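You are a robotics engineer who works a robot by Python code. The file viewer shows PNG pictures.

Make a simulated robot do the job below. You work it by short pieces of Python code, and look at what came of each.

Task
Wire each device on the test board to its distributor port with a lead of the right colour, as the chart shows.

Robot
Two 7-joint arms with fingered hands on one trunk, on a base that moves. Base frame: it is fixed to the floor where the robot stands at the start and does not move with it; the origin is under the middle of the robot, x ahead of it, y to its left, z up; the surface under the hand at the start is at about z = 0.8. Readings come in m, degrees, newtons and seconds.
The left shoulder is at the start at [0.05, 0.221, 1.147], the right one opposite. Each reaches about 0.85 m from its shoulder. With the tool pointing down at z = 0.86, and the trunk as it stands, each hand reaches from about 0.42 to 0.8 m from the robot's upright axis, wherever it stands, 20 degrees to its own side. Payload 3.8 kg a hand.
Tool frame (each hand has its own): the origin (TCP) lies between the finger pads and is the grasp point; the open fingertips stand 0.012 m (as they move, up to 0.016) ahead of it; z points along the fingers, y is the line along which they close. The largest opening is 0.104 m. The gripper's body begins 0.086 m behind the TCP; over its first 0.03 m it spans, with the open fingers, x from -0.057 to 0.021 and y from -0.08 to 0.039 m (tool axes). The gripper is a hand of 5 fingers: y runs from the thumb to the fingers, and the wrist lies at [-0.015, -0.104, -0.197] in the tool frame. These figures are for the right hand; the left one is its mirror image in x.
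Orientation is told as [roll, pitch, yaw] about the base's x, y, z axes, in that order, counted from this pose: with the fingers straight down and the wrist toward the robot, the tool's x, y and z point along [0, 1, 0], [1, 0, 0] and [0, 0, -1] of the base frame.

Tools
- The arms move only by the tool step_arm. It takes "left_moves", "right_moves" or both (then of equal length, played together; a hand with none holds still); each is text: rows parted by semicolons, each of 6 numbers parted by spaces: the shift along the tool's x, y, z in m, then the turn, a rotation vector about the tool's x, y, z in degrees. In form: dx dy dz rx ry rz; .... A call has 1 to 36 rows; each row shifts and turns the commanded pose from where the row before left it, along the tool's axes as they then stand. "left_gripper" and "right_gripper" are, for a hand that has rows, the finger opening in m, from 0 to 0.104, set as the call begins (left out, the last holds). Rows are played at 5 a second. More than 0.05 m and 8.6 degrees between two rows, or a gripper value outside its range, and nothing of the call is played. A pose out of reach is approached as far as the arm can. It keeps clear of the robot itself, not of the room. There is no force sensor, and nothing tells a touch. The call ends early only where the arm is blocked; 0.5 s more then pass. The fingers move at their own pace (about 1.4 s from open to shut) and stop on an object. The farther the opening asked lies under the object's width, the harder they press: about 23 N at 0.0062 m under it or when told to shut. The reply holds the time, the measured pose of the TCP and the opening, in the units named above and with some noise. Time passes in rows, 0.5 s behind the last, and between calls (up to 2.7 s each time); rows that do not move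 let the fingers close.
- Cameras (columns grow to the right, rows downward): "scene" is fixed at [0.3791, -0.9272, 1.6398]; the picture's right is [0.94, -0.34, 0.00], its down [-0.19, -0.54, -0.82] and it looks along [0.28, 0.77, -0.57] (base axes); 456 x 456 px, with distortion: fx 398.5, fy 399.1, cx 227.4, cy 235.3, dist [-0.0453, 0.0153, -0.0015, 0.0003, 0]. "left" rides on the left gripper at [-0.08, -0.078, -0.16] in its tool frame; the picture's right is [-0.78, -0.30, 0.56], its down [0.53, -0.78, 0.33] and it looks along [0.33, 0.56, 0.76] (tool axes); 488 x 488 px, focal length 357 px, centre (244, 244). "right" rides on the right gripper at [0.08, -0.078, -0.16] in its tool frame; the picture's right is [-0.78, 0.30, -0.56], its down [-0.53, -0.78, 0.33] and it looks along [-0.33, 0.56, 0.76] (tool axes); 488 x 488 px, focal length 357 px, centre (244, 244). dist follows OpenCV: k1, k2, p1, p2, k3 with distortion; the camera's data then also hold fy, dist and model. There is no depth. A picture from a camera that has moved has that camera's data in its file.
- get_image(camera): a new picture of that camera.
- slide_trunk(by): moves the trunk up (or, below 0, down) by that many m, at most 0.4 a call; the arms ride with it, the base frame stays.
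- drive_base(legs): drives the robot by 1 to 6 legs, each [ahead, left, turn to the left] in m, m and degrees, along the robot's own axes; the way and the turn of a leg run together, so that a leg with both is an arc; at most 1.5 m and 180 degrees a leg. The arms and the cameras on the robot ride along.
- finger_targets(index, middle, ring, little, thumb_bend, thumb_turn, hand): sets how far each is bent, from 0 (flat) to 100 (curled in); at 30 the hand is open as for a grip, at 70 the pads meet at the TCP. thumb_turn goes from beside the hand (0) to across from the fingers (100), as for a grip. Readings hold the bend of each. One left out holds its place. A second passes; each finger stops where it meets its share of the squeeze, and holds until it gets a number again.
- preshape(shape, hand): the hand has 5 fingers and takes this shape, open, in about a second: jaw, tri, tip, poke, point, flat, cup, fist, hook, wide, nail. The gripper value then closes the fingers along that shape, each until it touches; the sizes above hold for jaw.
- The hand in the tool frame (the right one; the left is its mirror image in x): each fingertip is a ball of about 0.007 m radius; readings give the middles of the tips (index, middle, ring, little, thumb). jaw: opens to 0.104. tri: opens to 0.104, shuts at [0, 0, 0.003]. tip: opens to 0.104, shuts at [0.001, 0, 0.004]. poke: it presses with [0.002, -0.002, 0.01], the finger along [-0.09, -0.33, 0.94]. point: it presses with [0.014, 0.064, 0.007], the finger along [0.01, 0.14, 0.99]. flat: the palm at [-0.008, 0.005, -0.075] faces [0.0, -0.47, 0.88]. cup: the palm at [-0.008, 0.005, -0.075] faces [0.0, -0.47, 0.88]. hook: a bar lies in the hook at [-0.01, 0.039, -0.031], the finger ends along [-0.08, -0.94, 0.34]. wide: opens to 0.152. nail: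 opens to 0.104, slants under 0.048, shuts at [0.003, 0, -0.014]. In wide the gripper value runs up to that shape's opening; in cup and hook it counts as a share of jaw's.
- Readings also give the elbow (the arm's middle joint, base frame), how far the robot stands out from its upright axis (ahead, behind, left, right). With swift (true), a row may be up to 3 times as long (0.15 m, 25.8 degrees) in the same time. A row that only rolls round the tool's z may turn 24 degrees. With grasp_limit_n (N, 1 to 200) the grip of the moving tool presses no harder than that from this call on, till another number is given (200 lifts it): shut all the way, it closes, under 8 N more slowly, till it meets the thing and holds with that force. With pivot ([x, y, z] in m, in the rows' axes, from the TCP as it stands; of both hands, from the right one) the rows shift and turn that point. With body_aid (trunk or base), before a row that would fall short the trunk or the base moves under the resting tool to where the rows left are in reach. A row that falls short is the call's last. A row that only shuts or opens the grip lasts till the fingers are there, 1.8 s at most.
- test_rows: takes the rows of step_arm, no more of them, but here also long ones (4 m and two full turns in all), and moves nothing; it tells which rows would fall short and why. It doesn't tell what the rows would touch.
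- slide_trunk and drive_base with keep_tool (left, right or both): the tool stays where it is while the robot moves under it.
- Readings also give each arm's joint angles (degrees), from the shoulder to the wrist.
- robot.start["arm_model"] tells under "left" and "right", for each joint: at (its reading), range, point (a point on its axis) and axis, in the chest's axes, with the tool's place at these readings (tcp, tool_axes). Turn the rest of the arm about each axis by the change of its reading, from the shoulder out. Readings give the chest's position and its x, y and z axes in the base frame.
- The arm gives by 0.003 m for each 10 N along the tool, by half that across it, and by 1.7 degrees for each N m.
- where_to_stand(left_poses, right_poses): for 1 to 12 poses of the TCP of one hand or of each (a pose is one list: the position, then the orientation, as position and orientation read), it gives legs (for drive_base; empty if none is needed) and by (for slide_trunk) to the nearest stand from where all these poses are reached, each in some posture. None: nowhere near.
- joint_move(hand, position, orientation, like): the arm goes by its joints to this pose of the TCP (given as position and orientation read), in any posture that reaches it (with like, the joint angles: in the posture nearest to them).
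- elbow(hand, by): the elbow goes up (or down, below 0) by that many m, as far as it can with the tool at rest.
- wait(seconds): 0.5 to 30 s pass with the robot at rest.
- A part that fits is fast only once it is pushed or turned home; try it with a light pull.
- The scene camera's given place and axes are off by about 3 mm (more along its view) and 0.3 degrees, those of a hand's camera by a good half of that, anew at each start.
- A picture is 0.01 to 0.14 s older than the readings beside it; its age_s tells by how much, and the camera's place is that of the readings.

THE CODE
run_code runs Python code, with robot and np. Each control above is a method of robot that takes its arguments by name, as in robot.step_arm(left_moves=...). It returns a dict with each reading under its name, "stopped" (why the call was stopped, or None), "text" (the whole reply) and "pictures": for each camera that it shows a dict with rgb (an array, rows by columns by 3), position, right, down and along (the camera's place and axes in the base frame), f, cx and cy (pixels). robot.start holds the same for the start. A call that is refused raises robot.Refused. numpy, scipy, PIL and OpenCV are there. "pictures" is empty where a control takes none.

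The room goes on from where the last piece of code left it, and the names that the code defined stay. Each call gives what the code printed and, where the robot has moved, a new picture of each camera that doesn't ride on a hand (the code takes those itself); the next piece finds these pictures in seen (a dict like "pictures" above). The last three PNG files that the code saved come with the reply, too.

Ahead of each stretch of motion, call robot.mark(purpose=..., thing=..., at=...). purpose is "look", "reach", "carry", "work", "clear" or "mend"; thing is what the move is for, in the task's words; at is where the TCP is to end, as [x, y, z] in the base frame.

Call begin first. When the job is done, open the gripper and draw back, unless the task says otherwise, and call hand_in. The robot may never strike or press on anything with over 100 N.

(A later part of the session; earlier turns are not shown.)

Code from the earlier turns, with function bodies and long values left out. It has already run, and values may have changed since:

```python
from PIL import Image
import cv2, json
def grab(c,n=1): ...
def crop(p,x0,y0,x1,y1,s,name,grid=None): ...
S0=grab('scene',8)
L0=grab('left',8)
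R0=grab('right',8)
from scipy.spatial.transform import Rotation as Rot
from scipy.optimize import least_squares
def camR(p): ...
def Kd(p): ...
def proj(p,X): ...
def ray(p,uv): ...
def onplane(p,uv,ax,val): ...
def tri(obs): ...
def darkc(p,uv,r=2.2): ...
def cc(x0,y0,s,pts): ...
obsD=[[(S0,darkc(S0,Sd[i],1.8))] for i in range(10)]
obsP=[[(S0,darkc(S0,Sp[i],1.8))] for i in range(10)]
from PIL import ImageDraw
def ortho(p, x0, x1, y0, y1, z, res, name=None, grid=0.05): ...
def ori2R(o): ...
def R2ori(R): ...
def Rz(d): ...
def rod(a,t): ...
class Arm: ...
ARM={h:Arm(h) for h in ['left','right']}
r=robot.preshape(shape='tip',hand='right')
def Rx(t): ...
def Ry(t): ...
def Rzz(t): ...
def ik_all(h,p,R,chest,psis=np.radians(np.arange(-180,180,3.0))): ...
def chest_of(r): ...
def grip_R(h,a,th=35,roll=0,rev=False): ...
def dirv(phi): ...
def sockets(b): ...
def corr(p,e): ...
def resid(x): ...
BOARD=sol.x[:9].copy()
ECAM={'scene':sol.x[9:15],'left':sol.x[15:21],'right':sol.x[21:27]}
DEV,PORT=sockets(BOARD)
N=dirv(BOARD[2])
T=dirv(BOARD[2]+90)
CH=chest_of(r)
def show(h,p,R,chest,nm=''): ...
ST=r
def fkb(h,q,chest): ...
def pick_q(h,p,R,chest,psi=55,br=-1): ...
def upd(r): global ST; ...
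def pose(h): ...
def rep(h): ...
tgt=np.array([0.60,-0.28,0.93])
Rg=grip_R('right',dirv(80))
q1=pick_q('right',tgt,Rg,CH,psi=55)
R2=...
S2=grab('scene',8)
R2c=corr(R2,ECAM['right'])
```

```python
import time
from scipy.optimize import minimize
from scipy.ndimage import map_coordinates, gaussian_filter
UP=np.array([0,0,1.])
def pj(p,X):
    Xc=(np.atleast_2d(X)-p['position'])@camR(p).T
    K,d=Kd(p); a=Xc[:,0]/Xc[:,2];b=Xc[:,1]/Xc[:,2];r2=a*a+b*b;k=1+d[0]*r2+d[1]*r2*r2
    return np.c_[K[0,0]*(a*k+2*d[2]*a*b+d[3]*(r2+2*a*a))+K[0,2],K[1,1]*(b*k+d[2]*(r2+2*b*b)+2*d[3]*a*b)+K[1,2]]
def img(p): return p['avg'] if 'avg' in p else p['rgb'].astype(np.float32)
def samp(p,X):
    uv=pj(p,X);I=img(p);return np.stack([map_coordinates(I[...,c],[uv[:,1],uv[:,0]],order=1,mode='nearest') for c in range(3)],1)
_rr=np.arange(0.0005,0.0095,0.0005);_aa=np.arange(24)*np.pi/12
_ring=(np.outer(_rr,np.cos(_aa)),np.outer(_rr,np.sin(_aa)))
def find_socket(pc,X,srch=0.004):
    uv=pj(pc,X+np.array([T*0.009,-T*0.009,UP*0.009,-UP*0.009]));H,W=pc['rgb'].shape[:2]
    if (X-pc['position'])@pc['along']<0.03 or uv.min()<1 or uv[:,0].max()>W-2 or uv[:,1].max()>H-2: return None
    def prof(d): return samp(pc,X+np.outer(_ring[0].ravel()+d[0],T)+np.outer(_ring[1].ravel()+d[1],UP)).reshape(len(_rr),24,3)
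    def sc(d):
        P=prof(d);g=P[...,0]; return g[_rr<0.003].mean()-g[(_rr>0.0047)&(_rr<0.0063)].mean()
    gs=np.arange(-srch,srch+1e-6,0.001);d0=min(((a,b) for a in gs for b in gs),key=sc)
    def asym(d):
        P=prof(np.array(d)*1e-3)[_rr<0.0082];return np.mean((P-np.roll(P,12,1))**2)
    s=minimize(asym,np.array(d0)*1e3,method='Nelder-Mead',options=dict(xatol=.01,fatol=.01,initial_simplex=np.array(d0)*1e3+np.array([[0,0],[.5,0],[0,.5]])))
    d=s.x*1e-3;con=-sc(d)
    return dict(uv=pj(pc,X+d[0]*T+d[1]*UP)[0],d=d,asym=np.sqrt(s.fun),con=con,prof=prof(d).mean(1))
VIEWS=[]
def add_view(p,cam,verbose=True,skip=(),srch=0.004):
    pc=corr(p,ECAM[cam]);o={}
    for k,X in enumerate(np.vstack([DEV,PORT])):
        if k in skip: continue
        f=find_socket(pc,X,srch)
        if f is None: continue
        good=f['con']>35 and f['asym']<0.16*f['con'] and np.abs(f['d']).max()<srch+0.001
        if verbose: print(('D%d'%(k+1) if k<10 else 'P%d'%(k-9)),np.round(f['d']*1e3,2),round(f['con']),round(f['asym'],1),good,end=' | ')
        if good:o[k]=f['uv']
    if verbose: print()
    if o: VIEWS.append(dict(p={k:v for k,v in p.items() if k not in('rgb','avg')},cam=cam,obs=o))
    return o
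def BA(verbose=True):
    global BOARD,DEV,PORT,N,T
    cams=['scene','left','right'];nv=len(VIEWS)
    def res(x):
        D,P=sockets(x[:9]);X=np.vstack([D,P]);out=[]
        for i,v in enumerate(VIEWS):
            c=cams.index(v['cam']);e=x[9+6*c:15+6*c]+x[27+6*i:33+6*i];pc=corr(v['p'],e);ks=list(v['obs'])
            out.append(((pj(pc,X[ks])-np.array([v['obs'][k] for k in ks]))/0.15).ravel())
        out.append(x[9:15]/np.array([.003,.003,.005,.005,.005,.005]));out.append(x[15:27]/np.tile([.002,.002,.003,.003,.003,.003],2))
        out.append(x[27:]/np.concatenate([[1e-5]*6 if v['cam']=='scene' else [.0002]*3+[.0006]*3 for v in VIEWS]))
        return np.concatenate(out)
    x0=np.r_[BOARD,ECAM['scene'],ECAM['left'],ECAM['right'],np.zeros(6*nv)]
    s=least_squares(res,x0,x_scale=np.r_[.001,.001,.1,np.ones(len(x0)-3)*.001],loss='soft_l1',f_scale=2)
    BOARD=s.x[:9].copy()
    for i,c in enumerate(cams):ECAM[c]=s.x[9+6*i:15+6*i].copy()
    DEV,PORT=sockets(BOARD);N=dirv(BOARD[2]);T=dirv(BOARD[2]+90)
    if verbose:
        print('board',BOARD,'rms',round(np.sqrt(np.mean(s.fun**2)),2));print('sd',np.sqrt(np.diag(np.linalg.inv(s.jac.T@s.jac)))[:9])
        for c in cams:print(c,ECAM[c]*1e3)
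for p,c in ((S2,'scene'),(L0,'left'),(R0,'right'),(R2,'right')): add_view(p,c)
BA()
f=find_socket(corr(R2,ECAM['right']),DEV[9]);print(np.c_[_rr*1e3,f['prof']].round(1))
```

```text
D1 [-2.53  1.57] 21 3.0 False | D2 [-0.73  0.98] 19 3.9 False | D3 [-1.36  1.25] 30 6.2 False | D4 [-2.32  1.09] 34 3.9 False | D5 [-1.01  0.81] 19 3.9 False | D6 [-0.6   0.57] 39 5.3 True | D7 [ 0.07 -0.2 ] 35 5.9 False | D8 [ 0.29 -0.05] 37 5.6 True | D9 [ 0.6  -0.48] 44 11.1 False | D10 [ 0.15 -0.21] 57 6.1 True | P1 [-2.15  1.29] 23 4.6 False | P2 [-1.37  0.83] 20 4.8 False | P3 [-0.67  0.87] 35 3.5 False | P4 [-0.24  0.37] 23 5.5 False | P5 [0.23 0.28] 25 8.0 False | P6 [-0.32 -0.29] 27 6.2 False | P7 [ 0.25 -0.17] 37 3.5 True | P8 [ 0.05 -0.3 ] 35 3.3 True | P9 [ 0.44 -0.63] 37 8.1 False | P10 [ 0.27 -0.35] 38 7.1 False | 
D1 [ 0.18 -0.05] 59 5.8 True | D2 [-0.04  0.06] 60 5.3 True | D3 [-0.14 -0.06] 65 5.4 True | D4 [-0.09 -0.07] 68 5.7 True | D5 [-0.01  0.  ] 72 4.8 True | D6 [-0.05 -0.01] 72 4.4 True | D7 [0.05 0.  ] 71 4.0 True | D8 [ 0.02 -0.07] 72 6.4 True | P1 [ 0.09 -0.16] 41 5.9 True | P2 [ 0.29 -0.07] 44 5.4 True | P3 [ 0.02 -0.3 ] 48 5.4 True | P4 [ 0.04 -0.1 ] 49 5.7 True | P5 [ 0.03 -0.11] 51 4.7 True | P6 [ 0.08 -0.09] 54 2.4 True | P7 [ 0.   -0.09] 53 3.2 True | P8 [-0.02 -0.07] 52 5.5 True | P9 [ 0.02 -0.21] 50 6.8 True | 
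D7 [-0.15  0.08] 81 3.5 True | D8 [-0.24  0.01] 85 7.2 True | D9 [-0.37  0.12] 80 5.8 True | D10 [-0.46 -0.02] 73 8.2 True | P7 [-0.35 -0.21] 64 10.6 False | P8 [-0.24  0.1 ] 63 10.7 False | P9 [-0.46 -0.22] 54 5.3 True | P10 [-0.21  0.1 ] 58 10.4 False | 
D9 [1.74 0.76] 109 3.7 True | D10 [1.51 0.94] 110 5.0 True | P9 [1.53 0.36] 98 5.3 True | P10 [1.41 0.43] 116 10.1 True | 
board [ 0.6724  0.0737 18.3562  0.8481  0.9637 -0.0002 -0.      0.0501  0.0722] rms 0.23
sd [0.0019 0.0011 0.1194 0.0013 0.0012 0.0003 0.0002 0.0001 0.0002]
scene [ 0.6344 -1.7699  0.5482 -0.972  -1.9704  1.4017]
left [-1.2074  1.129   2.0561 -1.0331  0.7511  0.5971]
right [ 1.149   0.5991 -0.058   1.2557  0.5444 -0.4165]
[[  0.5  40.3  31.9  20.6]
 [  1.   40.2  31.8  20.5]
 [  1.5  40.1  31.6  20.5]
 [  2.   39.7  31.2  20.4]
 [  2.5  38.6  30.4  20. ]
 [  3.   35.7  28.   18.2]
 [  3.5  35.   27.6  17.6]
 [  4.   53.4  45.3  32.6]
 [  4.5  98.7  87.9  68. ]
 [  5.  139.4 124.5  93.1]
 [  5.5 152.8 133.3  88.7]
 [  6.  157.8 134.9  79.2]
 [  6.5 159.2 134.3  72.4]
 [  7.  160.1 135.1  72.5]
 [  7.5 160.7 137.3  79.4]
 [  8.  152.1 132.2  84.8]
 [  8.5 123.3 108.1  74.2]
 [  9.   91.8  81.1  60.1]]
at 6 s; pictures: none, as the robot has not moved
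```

```python
VIEWS[0]['obs']={k:darkc(S2,o[0][1],1.8) for k,o in enumerate(obsD+obsP)}
BA()
PR=0.0073
SEG=[('nose',[(0.0222,0.0040),(0.0300,0.0040),(0.0320,0.0032),(0.0330,0.0018)]),('collar',[(0.0102,PR),(0.0222,PR)]),('body',[(-0.0102,PR),(0.0102,PR)]),('cone',[(-0.0102,0.005),(-0.0208,0.0026)])]
_ca=np.arange(32)*np.pi/16
def plug_polys(pc,c,a,seg=None):
    e1=np.cross(a,UP);e1/=np.linalg.norm(e1);e2=np.cross(a,e1);cir=np.outer(np.cos(_ca),e1)+np.outer(np.sin(_ca),e2)
    sc=(pc['position']-c)@a;out=[]
    for k,(nm,pr) in enumerate(seg or SEG):
        P=np.vstack([c+a*s+cir*r for s,r in pr]);uv=pj(pc,P);ss=[s for s,r in pr]
        dist=max(min(ss)-sc,sc-max(ss),0)
        out.append((dist,k,cv2.convexHull(uv.astype(np.float32)).reshape(-1,2)))
    return sorted(out,key=lambda t:-t[0])
def plug_alpha(pc,c,a,box,ss=6,blur=0.6,seg=None):
    x0,y0,x1,y1=box;lab=np.zeros(((y1-y0)*ss,(x1-x0)*ss),np.uint8)
    for d,k,h in plug_polys(pc,c,a,seg):
        cv2.fillConvexPoly(lab,np.round(((h-[x0,y0]+.5)*ss-.5)*16).astype(np.int32),k+1,cv2.LINE_8,4)
    return np.stack([cv2.GaussianBlur(cv2.resize((lab==k+1).astype(np.float32),(x1-x0,y1-y0),interpolation=cv2.INTER_AREA),(0,0),blur) for k in range(4)],-1)
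def feat(I): return np.stack([0.45*I.mean(-1),I[...,0]-I[...,2],1.5*((I[...,0]+I[...,2])/2-I[...,1])],-1)
def make_cost(pc,c,a,smin=-0.021,pad=0.0045,mask=None):
    seg=[('all',[(max(smin,-0.0208),PR+pad),(0.033+pad,PR+pad*.6)])]
    h=plug_polys(pc,c,a,seg)[0][2];H,W=pc['rgb'].shape[:2]
    box=(max(int(h[:,0].min())-2,0),max(int(h[:,1].min())-2,0),min(int(h[:,0].max())+4,W),min(int(h[:,1].max())+4,H))
    m=np.zeros((H,W),np.uint8);cv2.fillConvexPoly(m,np.round(h).astype(np.int32),1)
    if mask is not None: m=m*mask
    m=m[box[1]:box[3],box[0]:box[2]]>0
    F=feat(img(pc)[box[1]:box[3],box[0]:box[2]])[m];ys,xs=np.nonzero(m);xs=(xs-xs.mean())/30;ys=(ys-ys.mean())/30
    def cost(c,a,seg=None):
        A=plug_alpha(pc,c,a,box,seg=seg)[m];bg=1-A.sum(1)
        M=np.c_[A[:,0],A[:,1],A[:,2]+A[:,3],bg,bg*xs,bg*ys]
        w=np.ones(len(M))
        for it in range(2):
            co=np.linalg.solve((M*w[:,None]).T@M+1e-3*np.eye(6),(M*w[:,None]).T@F);r2=((F-M@co)**2).sum(1);w=1/np.sqrt(1+r2/225)
        return np.mean(np.sqrt(225+r2)-15)
    return cost
def nm(f,n,step,iters=2):
    x=np.zeros(n)
    for it in range(iters):
        s=minimize(f,x,method='Nelder-Mead',options=dict(xatol=.03,fatol=1e-3,initial_simplex=x+np.vstack([np.zeros(n),np.diag(step)])));x=s.x
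    return x,s.fun
def overlay(pc,plugs,name,half=45,s=9,pts=(),ctr=None):
    uv=pj(pc,plugs[0][0]+plugs[0][1]*0.008)[0] if ctr is None else pj(pc,ctr)[0];x0=int(uv[0])-half;y0=int(uv[1])-half
    im=Image.fromarray(pc['rgb']).crop((x0,y0,x0+2*half,y0+2*half)).resize((2*half*s,2*half*s),Image.BICUBIC);d=ImageDraw.Draw(im)
    for (c,a),col in zip(plugs,[(255,0,0),(0,255,255),(255,0,255),(0,255,0)]*3):
        for _,k,h in plug_polys(pc,c,a):
            P=[tuple(v) for v in (h-[x0,y0]+.5)*s];d.line(P+P[:1],fill=col)
    for X in pts:
        u=(pj(pc,X)[0]-[x0,y0]+.5)*s;d.line([(u[0]-6,u[1]),(u[0]+6,u[1])],fill=(0,255,0));d.line([(u[0],u[1]-6),(u[0],u[1]+6)],fill=(0,255,0))
    if name: im.save(name)
    return im
ZP=0.8073
def fit_table(pcs,xy,phi,z=None,freez=False,rounds=2,smin=-0.021):
    c=np.r_[xy,ZP if z is None else z]
    for rd in range(rounds):
        cs=[make_cost(pc,c,dirv(phi),smin) for pc in pcs]
        f=lambda x:sum(k(c+np.r_[x[:2],x[3] if freez else 0]*1e-3,dirv(phi+x[2])) for k in cs)
        x,v=nm(f,4 if freez else 3,[1.5,1.5,4,1.5][:4 if freez else 3]);c=c+np.r_[x[:2],x[3] if freez else 0]*1e-3;phi+=x[2]
    return c,phi,v
R2c=corr(R2,ECAM['right']);R0c=corr(R0,ECAM['right']);S0c=corr(S0,ECAM['scene'])
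t0=time.time()
for xy,ph in (((0.685,-0.249),78),((0.650,-0.239),81)):
    for pcs in ([R2c],[R0c],[S0c]): print(fit_table(pcs,xy,ph))
    c,ph,v=fit_table([R2c,R0c,S0c],xy,ph,freez=True);print('3d',c,ph,v)
print(time.time()-t0)
overlay(R2c,[(c,dirv(ph))],'a.png');
```

```text
board [ 0.6729  0.0738 18.3736  0.8477  0.9632 -0.0002  0.      0.0501  0.0722] rms 0.77
sd [0.0019 0.0011 0.1148 0.0013 0.0012 0.0003 0.0002 0.0001 0.0002]
scene [ 0.2311 -4.3771 -0.4423  1.3672 -2.7505 -0.6355]
left [-0.7887  1.2768  2.6455 -1.3039  1.2042  0.9305]
right [ 1.2582  0.6665  0.758   0.7677  1.114  -0.4969]
(array([ 0.6841, -0.2506,  0.8073]), np.float64(78.0869612680044), np.float64(7.09505426725623))
(array([ 0.6843, -0.2494,  0.8073]), np.float64(78.53588895614415), np.float64(5.072398389988105))
(array([ 0.6837, -0.2517,  0.8073]), np.float64(77.87800469045342), np.float64(4.650214656616846))
3d [ 0.6849 -0.25    0.8056] 78.12226805127928 16.84856346302418
(array([ 0.6499, -0.2404,  0.8073]), np.float64(80.98507379923012), np.float64(7.459635417484459))
(array([ 0.6502, -0.2393,  0.8073]), np.float64(80.77337588968935), np.float64(4.599880363621057))
(array([ 0.6493, -0.242 ,  0.8073]), np.float64(80.6115070967976), np.float64(4.516904814132798))
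3d [ 0.6508 -0.2398  0.8048] 80.99342236985493 17.127093578971625
5.524937868118286
at 6 s; pictures: a.png
```

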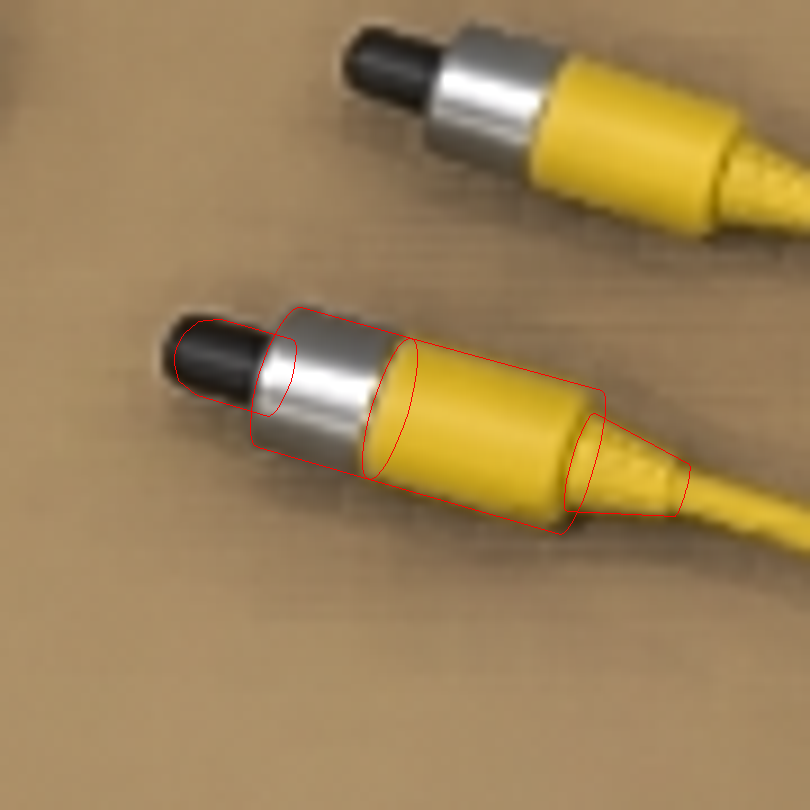

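```python
def mkseg(d):
    rn,rc,rb,s0,s1,s2,s3=d
    return [('nose',[(s1,rn),(s0-0.003,rn),(s0-0.001,rn*.8),(s0,rn*.45)]),('collar',[(s2,rc),(s1,rc)]),('body',[(s3,rb),(s2,rb)]),('cone',[(s3,0.0048),(s3-0.0105,0.0026)])]
cA=np.array([0.6841,-0.2506,ZP]);cB=np.array([0.6499,-0.2404,ZP])
kA=make_cost(R2c,cA,dirv(78.1));kB=make_cost(R2c,cB,dirv(81))
d0=np.array([.0042,.0072,.007,.034,.0222,.0102,-.0098])
x,v=nm(lambda x:kA(cA,dirv(78.1),mkseg(d0+x*1e-3))+kB(cB,dirv(81),mkseg(d0+x*1e-3)),7,[.4]*7);print(d0+x*1e-3,v)
SEG=mkseg(d0+x*1e-3)
from scipy.spatial.transform import Slerp
def path(W,v=0.04,w=7.5,blend=0.04,vend=None,ramp=2.0,nmin=2):
    """W: list of (p,R). returns list of poses per row. v m/row, w deg/row."""
    P=[np.array(p,float) for p,R in W];Rs=[R for p,R in W]
    def lerp(A,B,s): return A[0]+(B[0]-A[0])*s, A[1]@Rot.from_rotvec(Rot.from_matrix(A[1].T@B[1]).as_rotvec()*s).as_matrix()
    def met(A,B): return np.hypot(np.linalg.norm(B[0]-A[0])/v,np.degrees(Rot.from_matrix(A[1].T@B[1]).magnitude())/w)
    Wp=list(zip(P,Rs));dense=[Wp[0]];cur=Wp[0]
    for i in range(1,len(Wp)):
        if i<len(Wp)-1:
            l0=np.linalg.norm(P[i]-P[i-1])+1e-9;l1=np.linalg.norm(P[i+1]-P[i])+1e-9
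            A=lerp(Wp[i],Wp[i-1],min(0.5,blend/l0));B=lerp(Wp[i],Wp[i+1],min(0.5,blend/l1))
            dense+=[lerp(cur,A,s) for s in np.linspace(0,1,21)[1:]]
            dense+=[lerp(lerp(A,Wp[i],s),lerp(Wp[i],B,s),s) for s in np.linspace(0,1,13)[1:]];cur=B
        else: dense+=[lerp(cur,Wp[i],s) for s in np.linspace(0,1,21)[1:]]
    L=np.r_[0,np.cumsum([met(dense[i],dense[i+1]) for i in range(len(dense)-1)])]
    n=max(nmin,int(np.ceil(L[-1])))
    while True:
        k=np.arange(n)+.5;sp=np.minimum(1,np.minimum(k/ramp,(n-k)/(vend or ramp)))
        if sp.sum()>=L[-1]:break
        n+=1
    S=np.cumsum(sp)/sp.sum()*L[-1];out=[]
    for s in S:
        i=min(max(np.searchsorted(L,s)-1,0),len(dense)-2);out.append(lerp(dense[i],dense[i+1],np.clip((s-L[i])/max(L[i+1]-L[i],1e-12),0,1)))
    return out
def rows_of(start,poses):
    p,R=start;o=[]
    for p2,R2_ in poses:
        o.append(np.r_[R.T@(p2-p),np.degrees(Rot.from_matrix(R.T@R2_).as_rotvec())]);p,R=p2,R2_
    return o
def txt(rows): return '; '.join(' '.join(f'{x:.5f}' if i<3 else f'{x:.3f}' for i,x in enumerate(r)) for r in rows)
def plan(h,W,**k): s=pose(h);return rows_of(s,path([s]+list(W),**k))
def test(h,rows):
    t=robot.test_rows(**{h+'_moves':txt(rows[:36])})['text'];print('test',h,len(rows),t.split('\n')[0] if 'every row' in t else t);return 'every row' in t
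def play(L=None,R=None,gl=None,gr=None,**k):
    n=max(len(L or []),len(R or []));z=[np.zeros(6)]
    for i in range(0,n,36):
        a=dict(k)
        if L: a['left_moves']=txt((L+z*(n-len(L)))[i:i+36])
        if R: a['right_moves']=txt((R+z*(n-len(R)))[i:i+36])
        if gl is not None and i==0:a['left_gripper']=gl
        if gr is not None and i==0:a['right_gripper']=gr
        r=upd(robot.step_arm(**a))
        if r.get('stopped'):break
    return r
def go(h,W,g=None,lim=None,chk=True,**k):
    rows=plan(h,W,**k)
    if chk and not test(h,rows): raise RuntimeError('not in reach')
    kw={} if lim is None else {'grasp_limit_n':lim}
    r=play(L=rows,gl=g,**kw) if h=='left' else play(R=rows,gr=g,**kw)
    p,R=pose(h);print('err',np.round((p-W[-1][0])*1e3,1),round(np.degrees(Rot.from_matrix(R.T@W[-1][1]).magnitude()),2));rep(h);return r
PZ=np.array([0,0,0.004])
def tcp_for(c,R): return c-R@PZ
cA,phA,_=fit_table([R2c],cA[:2],78);print(cA,phA)
Rg=grip_R('right',dirv(phA))
go('right',[(tcp_for(cA+[0,0,0.035],Rg),Rg)],g=0.032,v=0.03)
print(ST['right_fingertips'],ST['right_bend'])
R3=grab('right',3);R3c=corr(R3,ECAM['right'])
print(fit_table([R3c],cA[:2],phA))
crop(R3,0,0,488,488,2,'b.png',40)
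overlay(R3c,[(cA,dirv(phA))],'a.png',half=70,s=6);
```

```text
[ 0.004   0.0068  0.0066  0.0339  0.0223  0.0102 -0.0087] 11.028521380649316
[ 0.684  -0.2506  0.8073] 77.58204162873436
test right 7 every row is in reach
err [-0.8  0.8 -1.2] 0.29
right p [0.6827, -0.252, 0.8444] o [34.8, 0.1, -12.6] open 0.0318 q [47.5, 35.6, -26.5, 70.6, 59.2, -51.1, 28.8] elbow [0.229, -0.3798, 0.9744] t 8.0
[[0.0008, 0.0189, 0.0028], [-0.0084, -0.0032, -0.0483], [-0.0252, -0.0069, -0.0565], [-0.0356, -0.0082, -0.062], [0.0008, -0.0217, 0.0018]] [61.0, 93.0, 95.0, 96.0, 57.0, 100.0]
(array([ 0.6868, -0.2495,  0.8073]), np.float64(82.31443611426867), np.float64(13.978797929665497))
at 8 s; pictures: scene, b.png, a.png
```

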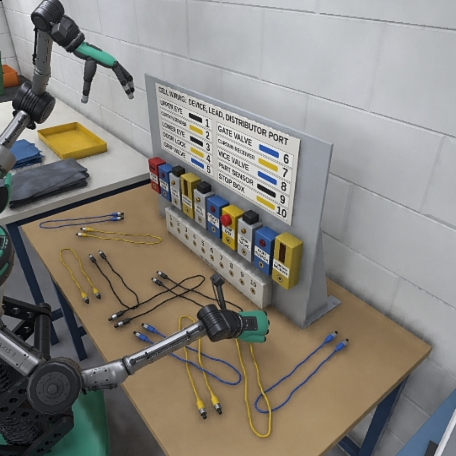

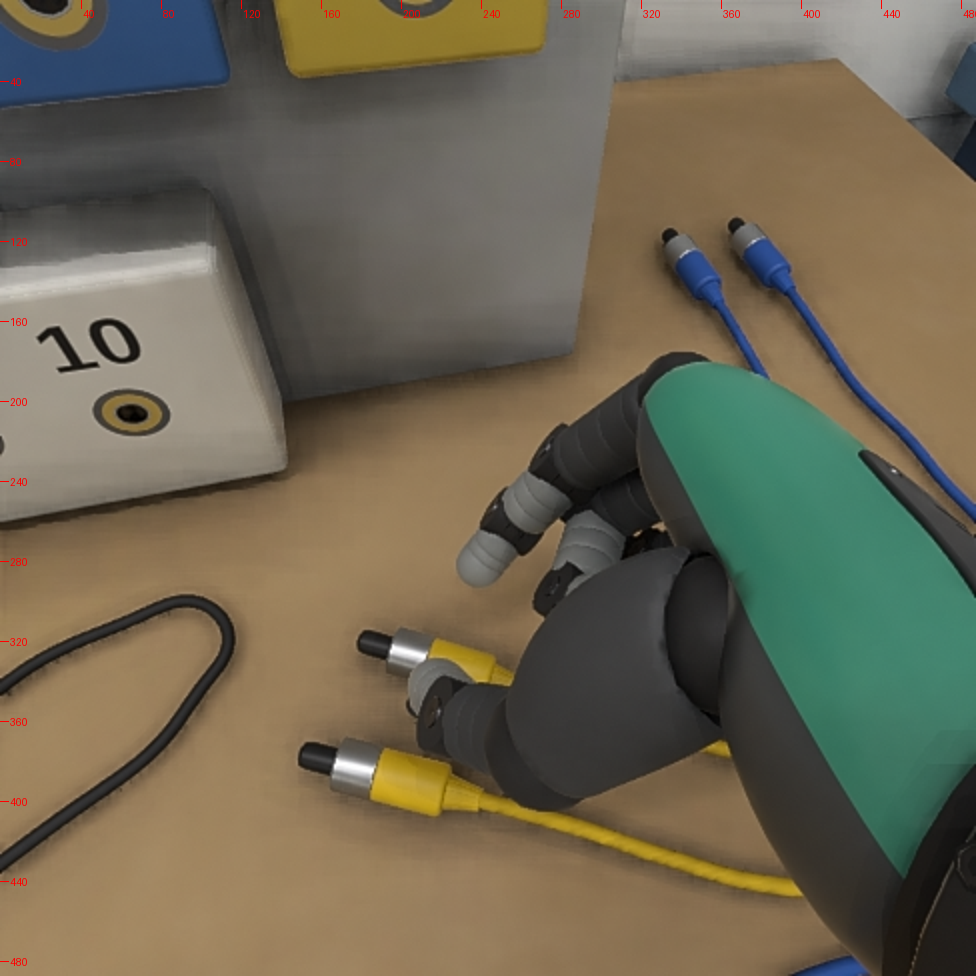

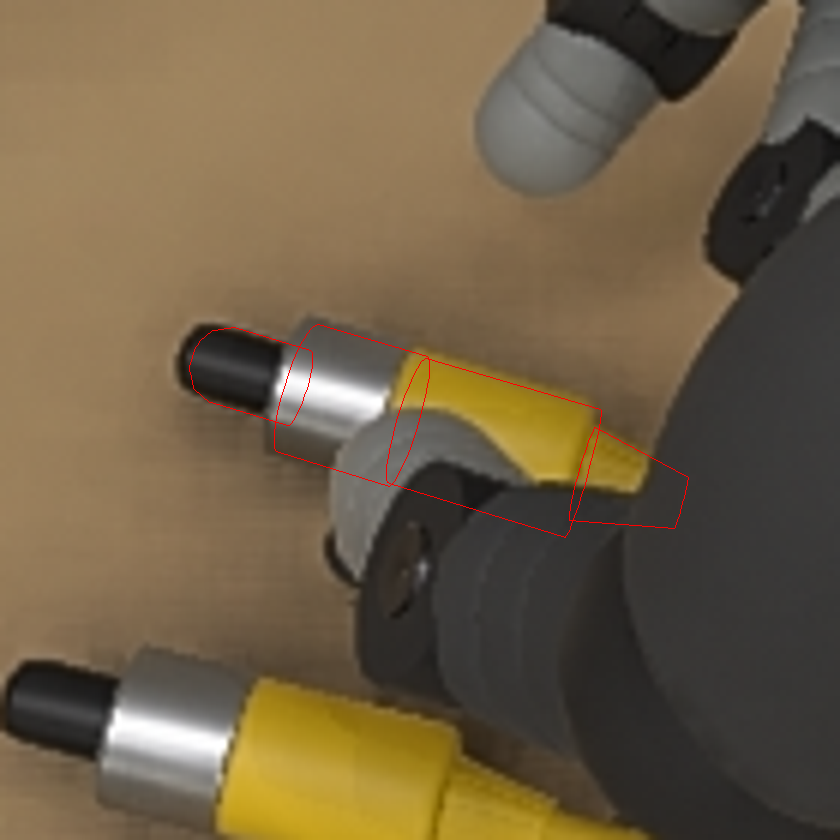

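```python
add_view(R3,'right');BA()
R2c=corr(R2,ECAM['right']);R3c=corr(R3,ECAM['right']);R0c=corr(R0,ECAM['right'])
SEG=mkseg([.0041,.0072,.0069,.034,.0222,.0102,-.0092])
print(fit_table([R2c,R3c,R0c],cB[:2],81,freez=True))
print(fit_table([R2c],cB[:2],81),fit_table([R3c],cB[:2],81))
cA,phA,_=fit_table([R2c],cA[:2],78);print(cA,phA)
PZ=np.array([0.0008,-0.001,0.003])
Rg=grip_R('right',dirv(phA));c=cA+[0.0002,0.0004,0.0005]
go('right',[(tcp_for(c,Rg),Rg)],g=0.028,v=0.015)
def tips(h):
    p,R=pose(h);F=np.array(ST[h+'_fingertips']);print(h,'tips tool',F[0],F[4],'base',p+R@F[0],p+R@F[4],'bend',ST[h+'_bend'],'open',ST[h+'_opening']);return F
tips('right')
R4=grab('right',2);overlay(corr(R4,ECAM['right']),[(cA,dirv(phA))],'a.png',half=70,s=6)
play(R=[np.zeros(6)],gr=0.0);rep('right');tips('right')
R5=grab('right',2);overlay(corr(R5,ECAM['right']),[(cA,dirv(phA))],'b.png',half=70,s=6);
```

```text
P10 [0.85 0.69] 112 10.0 True | 
board [ 0.673   0.0741 18.3952  0.8477  0.963  -0.0002 -0.      0.0501  0.0721] rms 0.78
sd [0.0019 0.0011 0.1147 0.0013 0.0013 0.0003 0.0002 0.0001 0.0002]
scene [ 0.845  -4.033   1.4865  0.9836 -2.2315 -0.3577]
left [-0.5296  1.3684  3.3671 -1.2992  1.5462  1.2491]
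right [ 1.4917  0.773   1.6386 -0.2838  2.5044  0.1502]
(array([ 0.6513, -0.2393,  0.805 ]), np.float64(81.0471043092824), np.float64(17.22476226472556))
(array([ 0.6503, -0.2403,  0.8073]), np.float64(81.03558760530035), np.float64(6.074289116638756)) (array([ 0.6508, -0.2393,  0.8073]), np.float64(80.93743811544545), np.float64(6.213931213623463))
[ 0.6844 -0.2504  0.8073] 77.96438773999287
test right 5 every row is in reach
err [ 0.6 -1.2  0.9] 0.34
right p [0.6857, -0.2537, 0.8107] o [34.7, 0.0, -12.2] open 0.027 q [46.8, 33.4, -26.8, 65.4, 60.7, -47.6, 23.8] elbow [0.2292, -0.3724, 0.9685] t 9.5
right tips tool [0.     0.0213 0.0048] [ 0.0009 -0.0225  0.0029] base [ 0.7071 -0.2555  0.8068] [ 0.6642 -0.2466  0.8088] bend [59.0, 93.0, 95.0, 96.0, 60.0, 100.0] open 0.027
right p [0.6858, -0.2532, 0.8108] o [34.7, 0.0, -12.2] open 0.0097 q [46.8, 33.4, -26.8, 65.4, 60.6, -47.6, 23.8] elbow [0.2274, -0.3728, 0.9681] t 10.2
right tips tool [0.001  0.0127 0.0045] [ 0.0011 -0.0152  0.004 ] base [ 0.6989 -0.2526  0.8077] [ 0.6716 -0.2469  0.8081] bend [64.0, 93.0, 95.0, 96.0, 66.0, 100.0] open 0.0097
at 10 s; pictures: scene, a.png, b.png
```

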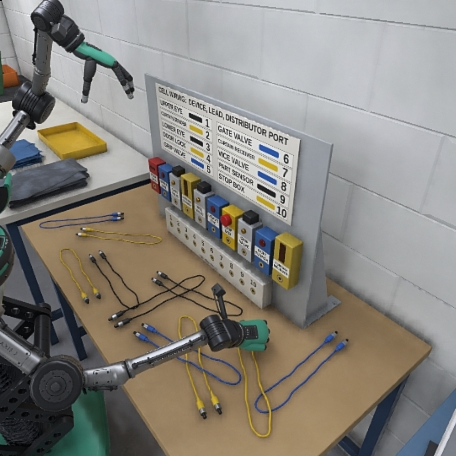

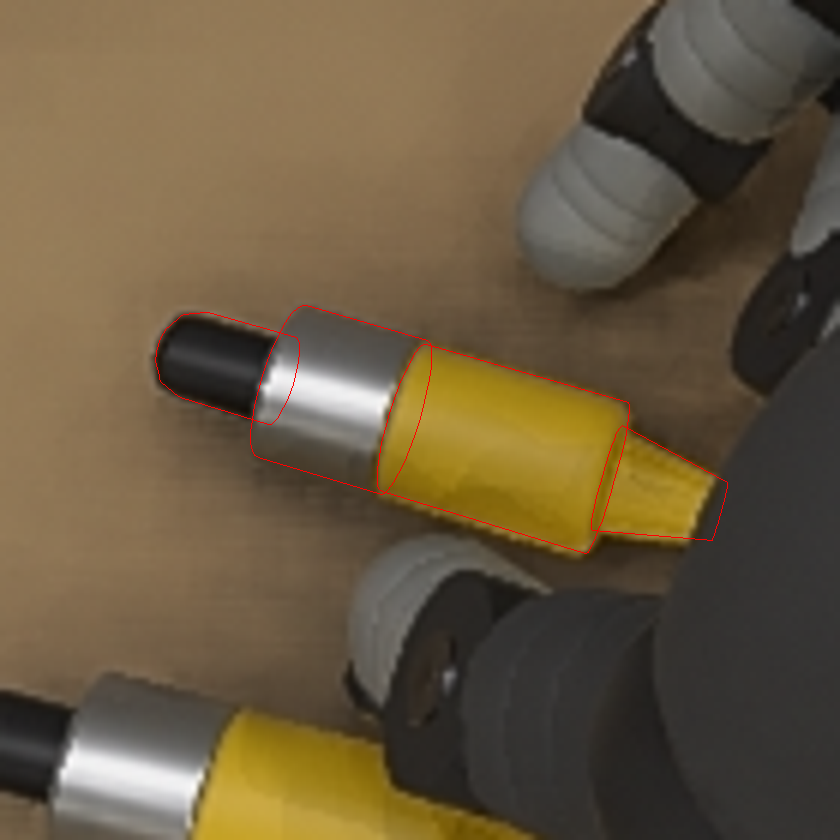

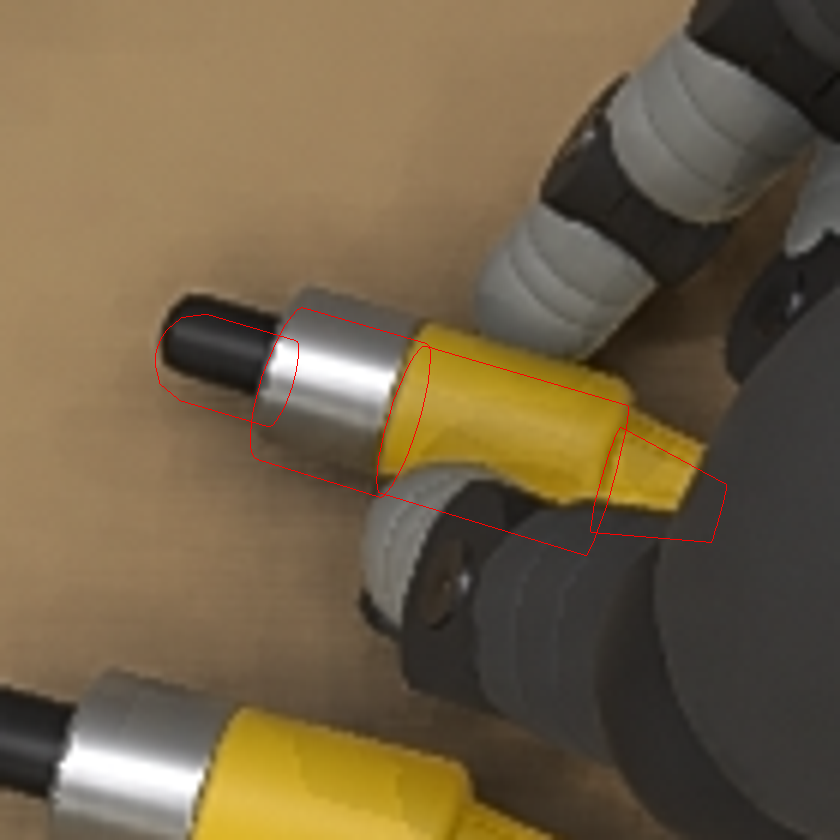

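```python
def cam_in_tool(p,h):
    t,R=pose(h);return R.T@(p['position']-t),camR(p)@R
print(cam_in_tool(R5,'right'))
MOUNT={}
for h,p in (('left',L0),('right',R0)):
    t=np.array(robot.start[h+'_position']);R=ori2R(robot.start[h+'_orientation']);MOUNT[h]=(R.T@(p['position']-t),camR(p)@R)
print(MOUNT['right'])
F=np.array(ST['right_fingertips']);pc_t=(F[0]+F[4])/2
robot.mark(purpose='carry',thing='yellow lead to port 10',at=(PORT[9]-N*0.022).tolist())
p0,Rp=pose('right');Ri=grip_R('right',N)
pre=PORT[9]-N*(0.034+0.012)
W=[(p0+[0,0,0.035],Rp),(pre-N*0.025+[0,0,0.005]-Ri@pc_t,Ri),(pre-Ri@pc_t,Ri)]
go('right',W,v=0.03,blend=0.03);tips('right')
R6=grab('right',3);S6=grab('scene',6)
p,R=pose('right');c=p+R@pc_t
crop(R6,0,0,488,488,2,'a.png',40)
overlay(corr(R6,ECAM['right']),[(c,N)],'b.png',half=70,s=6,pts=[PORT[9]])
overlay(corr(S6,ECAM['scene']),[(c,N)],'c.png',half=35,s=12,pts=[PORT[9]]);
```

```text
(array([ 0.0814, -0.0773, -0.1622]), array([[-0.7767,  0.2981, -0.5547],
       [-0.5356, -0.7761,  0.3329],
       [-0.3312,  0.5557,  0.7626]]))
(array([ 0.0803, -0.0748, -0.1599]), array([[-0.7768,  0.2965, -0.5557],
       [-0.5341, -0.7778,  0.3315],
       [-0.3338,  0.5542,  0.7625]]))
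test right 12 every row is in reach
err [ 0.7 -0.   0.6] 0.36
right p [0.6984, -0.1565, 0.8512] o [35.3, 0.0, -71.4] open 0.0 q [50.4, 10.7, -37.0, 74.5, -12.4, -82.3, 113.3] elbow [0.263, -0.2573, 0.9469] t 13.2
right tips tool [ 0.0037 -0.0114 -0.0009] [-0.0058  0.0057 -0.0037] base [ 0.6971 -0.1449  0.8541] [ 0.6937 -0.1641  0.8509] bend [75.0, 98.0, 100.0, 100.0, 76.0, 100.0] open 0.0
at 13 s; pictures: scene, a.png, b.png, c.png
```

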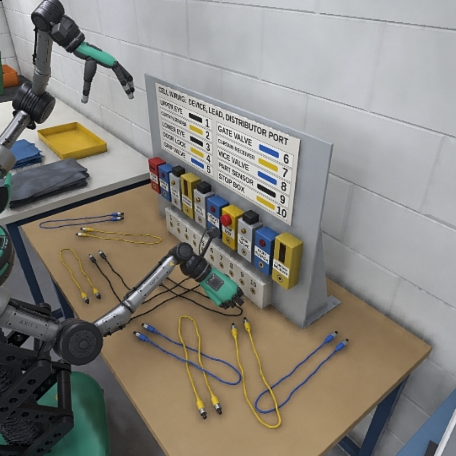

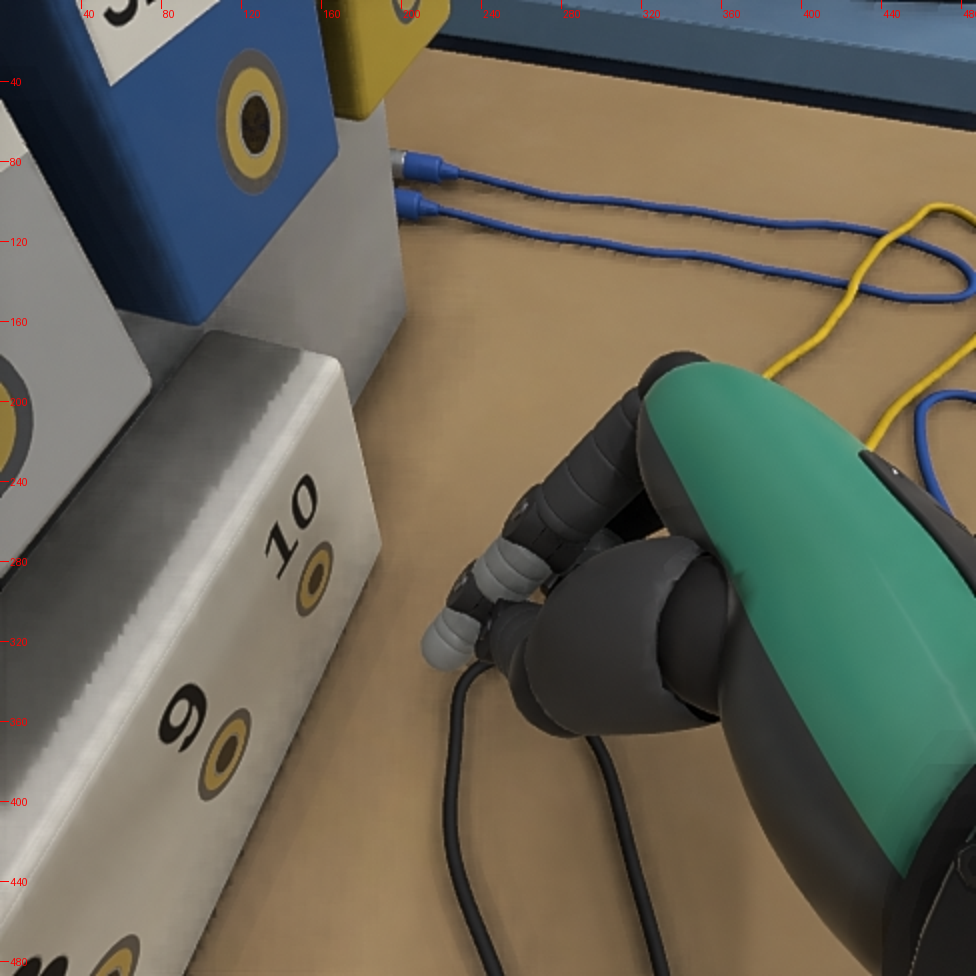

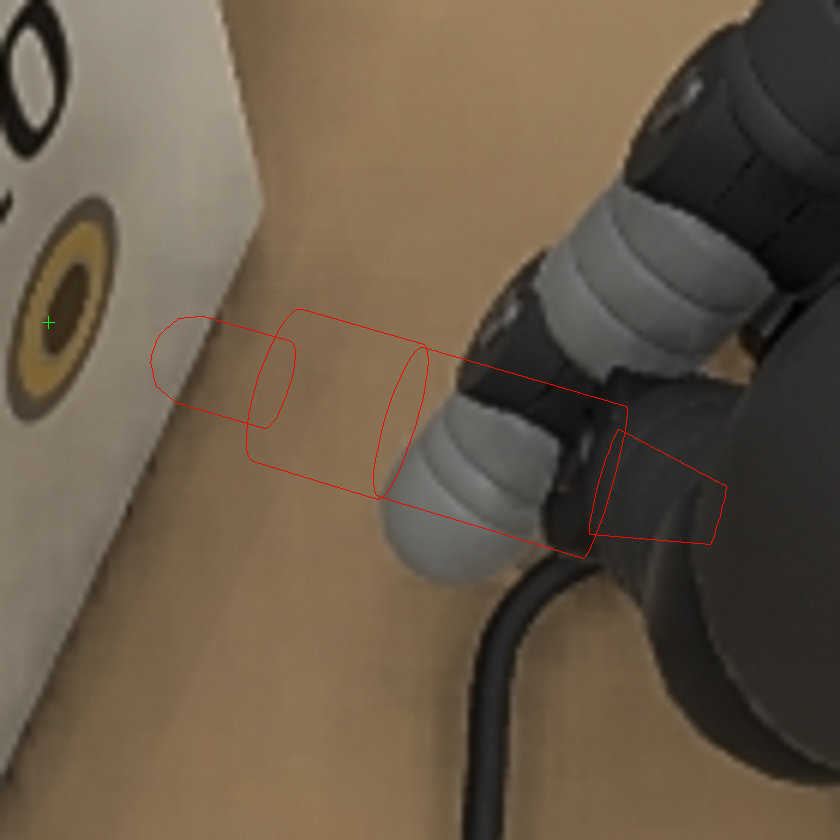

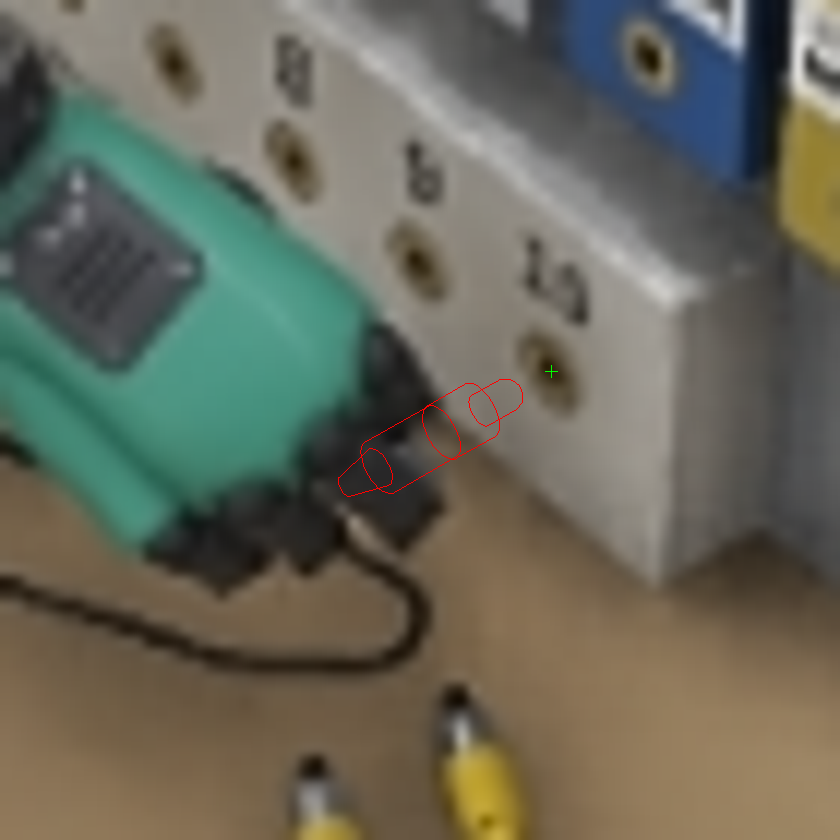

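```python
S6c=corr(S6,ECAM['scene'])
cA,phA,v=fit_table([S6c],(0.69,-0.245),78);print(cA,phA,v)
cA,phA,v=fit_table([S6c],cA[:2],phA);print(cA,phA,v)
print(fit_table([S6c],(0.65,-0.24),81))
overlay(S6c,[(cA,dirv(phA))],'c.png',half=30,s=12)
add_view(R6,'right');BA()
robot.mark(purpose='mend',thing='yellow lead, first plug',at=[0.685,-0.25,0.81])
upd(robot.preshape(shape='nail',hand='right'));tips('right');print(ST['right_fingertips'])
Rg=grip_R('right',dirv(phA),th=28)
p0,Rp=pose('right')
go('right',[(cA+[-0.004,0,0.05]-Rg@np.array([0.003,0,-0.01]),Rg)],g=0.026,v=0.03);tips('right');print(ST['right_fingertips'])
R7=grab('right',3);S7=grab('scene',6)
crop(R7,140,160,400,420,4,'a.png',20)
crop(S7,190,270,290,370,9,'b.png',20)
```

```text
[ 0.6894 -0.2444  0.8073] 81.52291053488624 6.9020749933843275
[ 0.6894 -0.2444  0.8073] 81.52291053488624 6.9020749933843275
(array([ 0.6501, -0.2381,  0.8073]), np.float64(77.60863309017995), np.float64(3.425664882437352))
D9 [-2.91 -0.53] 105 5.3 True | P9 [-1.98 -2.68] 65 5.3 True | P10 [-2.75 -2.39] 56 4.5 True | 
board [ 0.6713  0.0733 18.3826  0.8484  0.9635 -0.0001 -0.      0.05    0.0721] rms 0.76
sd [0.0007 0.0007 0.1063 0.0011 0.0011 0.0001 0.0001 0.0001 0.0001]
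scene [ 0.4184 -3.9761  1.8045  1.1822 -1.5197 -1.0648]
left [-0.1314  1.7415  2.5183 -1.0179  0.6847  1.0265]
right [ 1.6751  1.7539  0.6107  0.4073  2.5125 -0.2669]
right tips tool [-0.0001  0.0564  0.0032] [ 0.0006 -0.053   0.0028] base [ 0.7178 -0.2096  0.8481] [ 0.6832 -0.1058  0.8491] bend [32.0, 94.0, 97.0, 99.0, 34.0, 98.0] open 0.094
[[-0.0001, 0.0564, 0.0032], [-0.0084, -0.0044, -0.0481], [-0.0251, -0.0072, -0.0593], [-0.0363, -0.0064, -0.0651], [0.0006, -0.053, 0.0028]]
test right 11 every row is in reach
err [-0.1 -0.7 -1.1] 0.16
right p [0.6856, -0.243, 0.846] o [27.9, -0.1, -8.4] open 0.0258 q [52.7, 35.6, -32.6, 69.2, 57.6, -53.7, 27.0] elbow [0.2406, -0.3768, 0.989] t 16.9
right tips tool [ 0.0024  0.0201 -0.0139] [ 0.003  -0.0206 -0.0156] base [ 0.7048 -0.2503  0.8594] [ 0.6645 -0.2446  0.8612] bend [71.0, 93.0, 95.0, 96.0, 50.0, 100.0] open 0.0258
[[0.0024, 0.0201, -0.0139], [-0.0091, -0.0043, -0.0467], [-0.0253, -0.0073, -0.0552], [-0.0358, -0.0083, -0.0622], [0.003, -0.0206, -0.0156]]
at 17 s; pictures: scene, c.png, a.png, b.png
```

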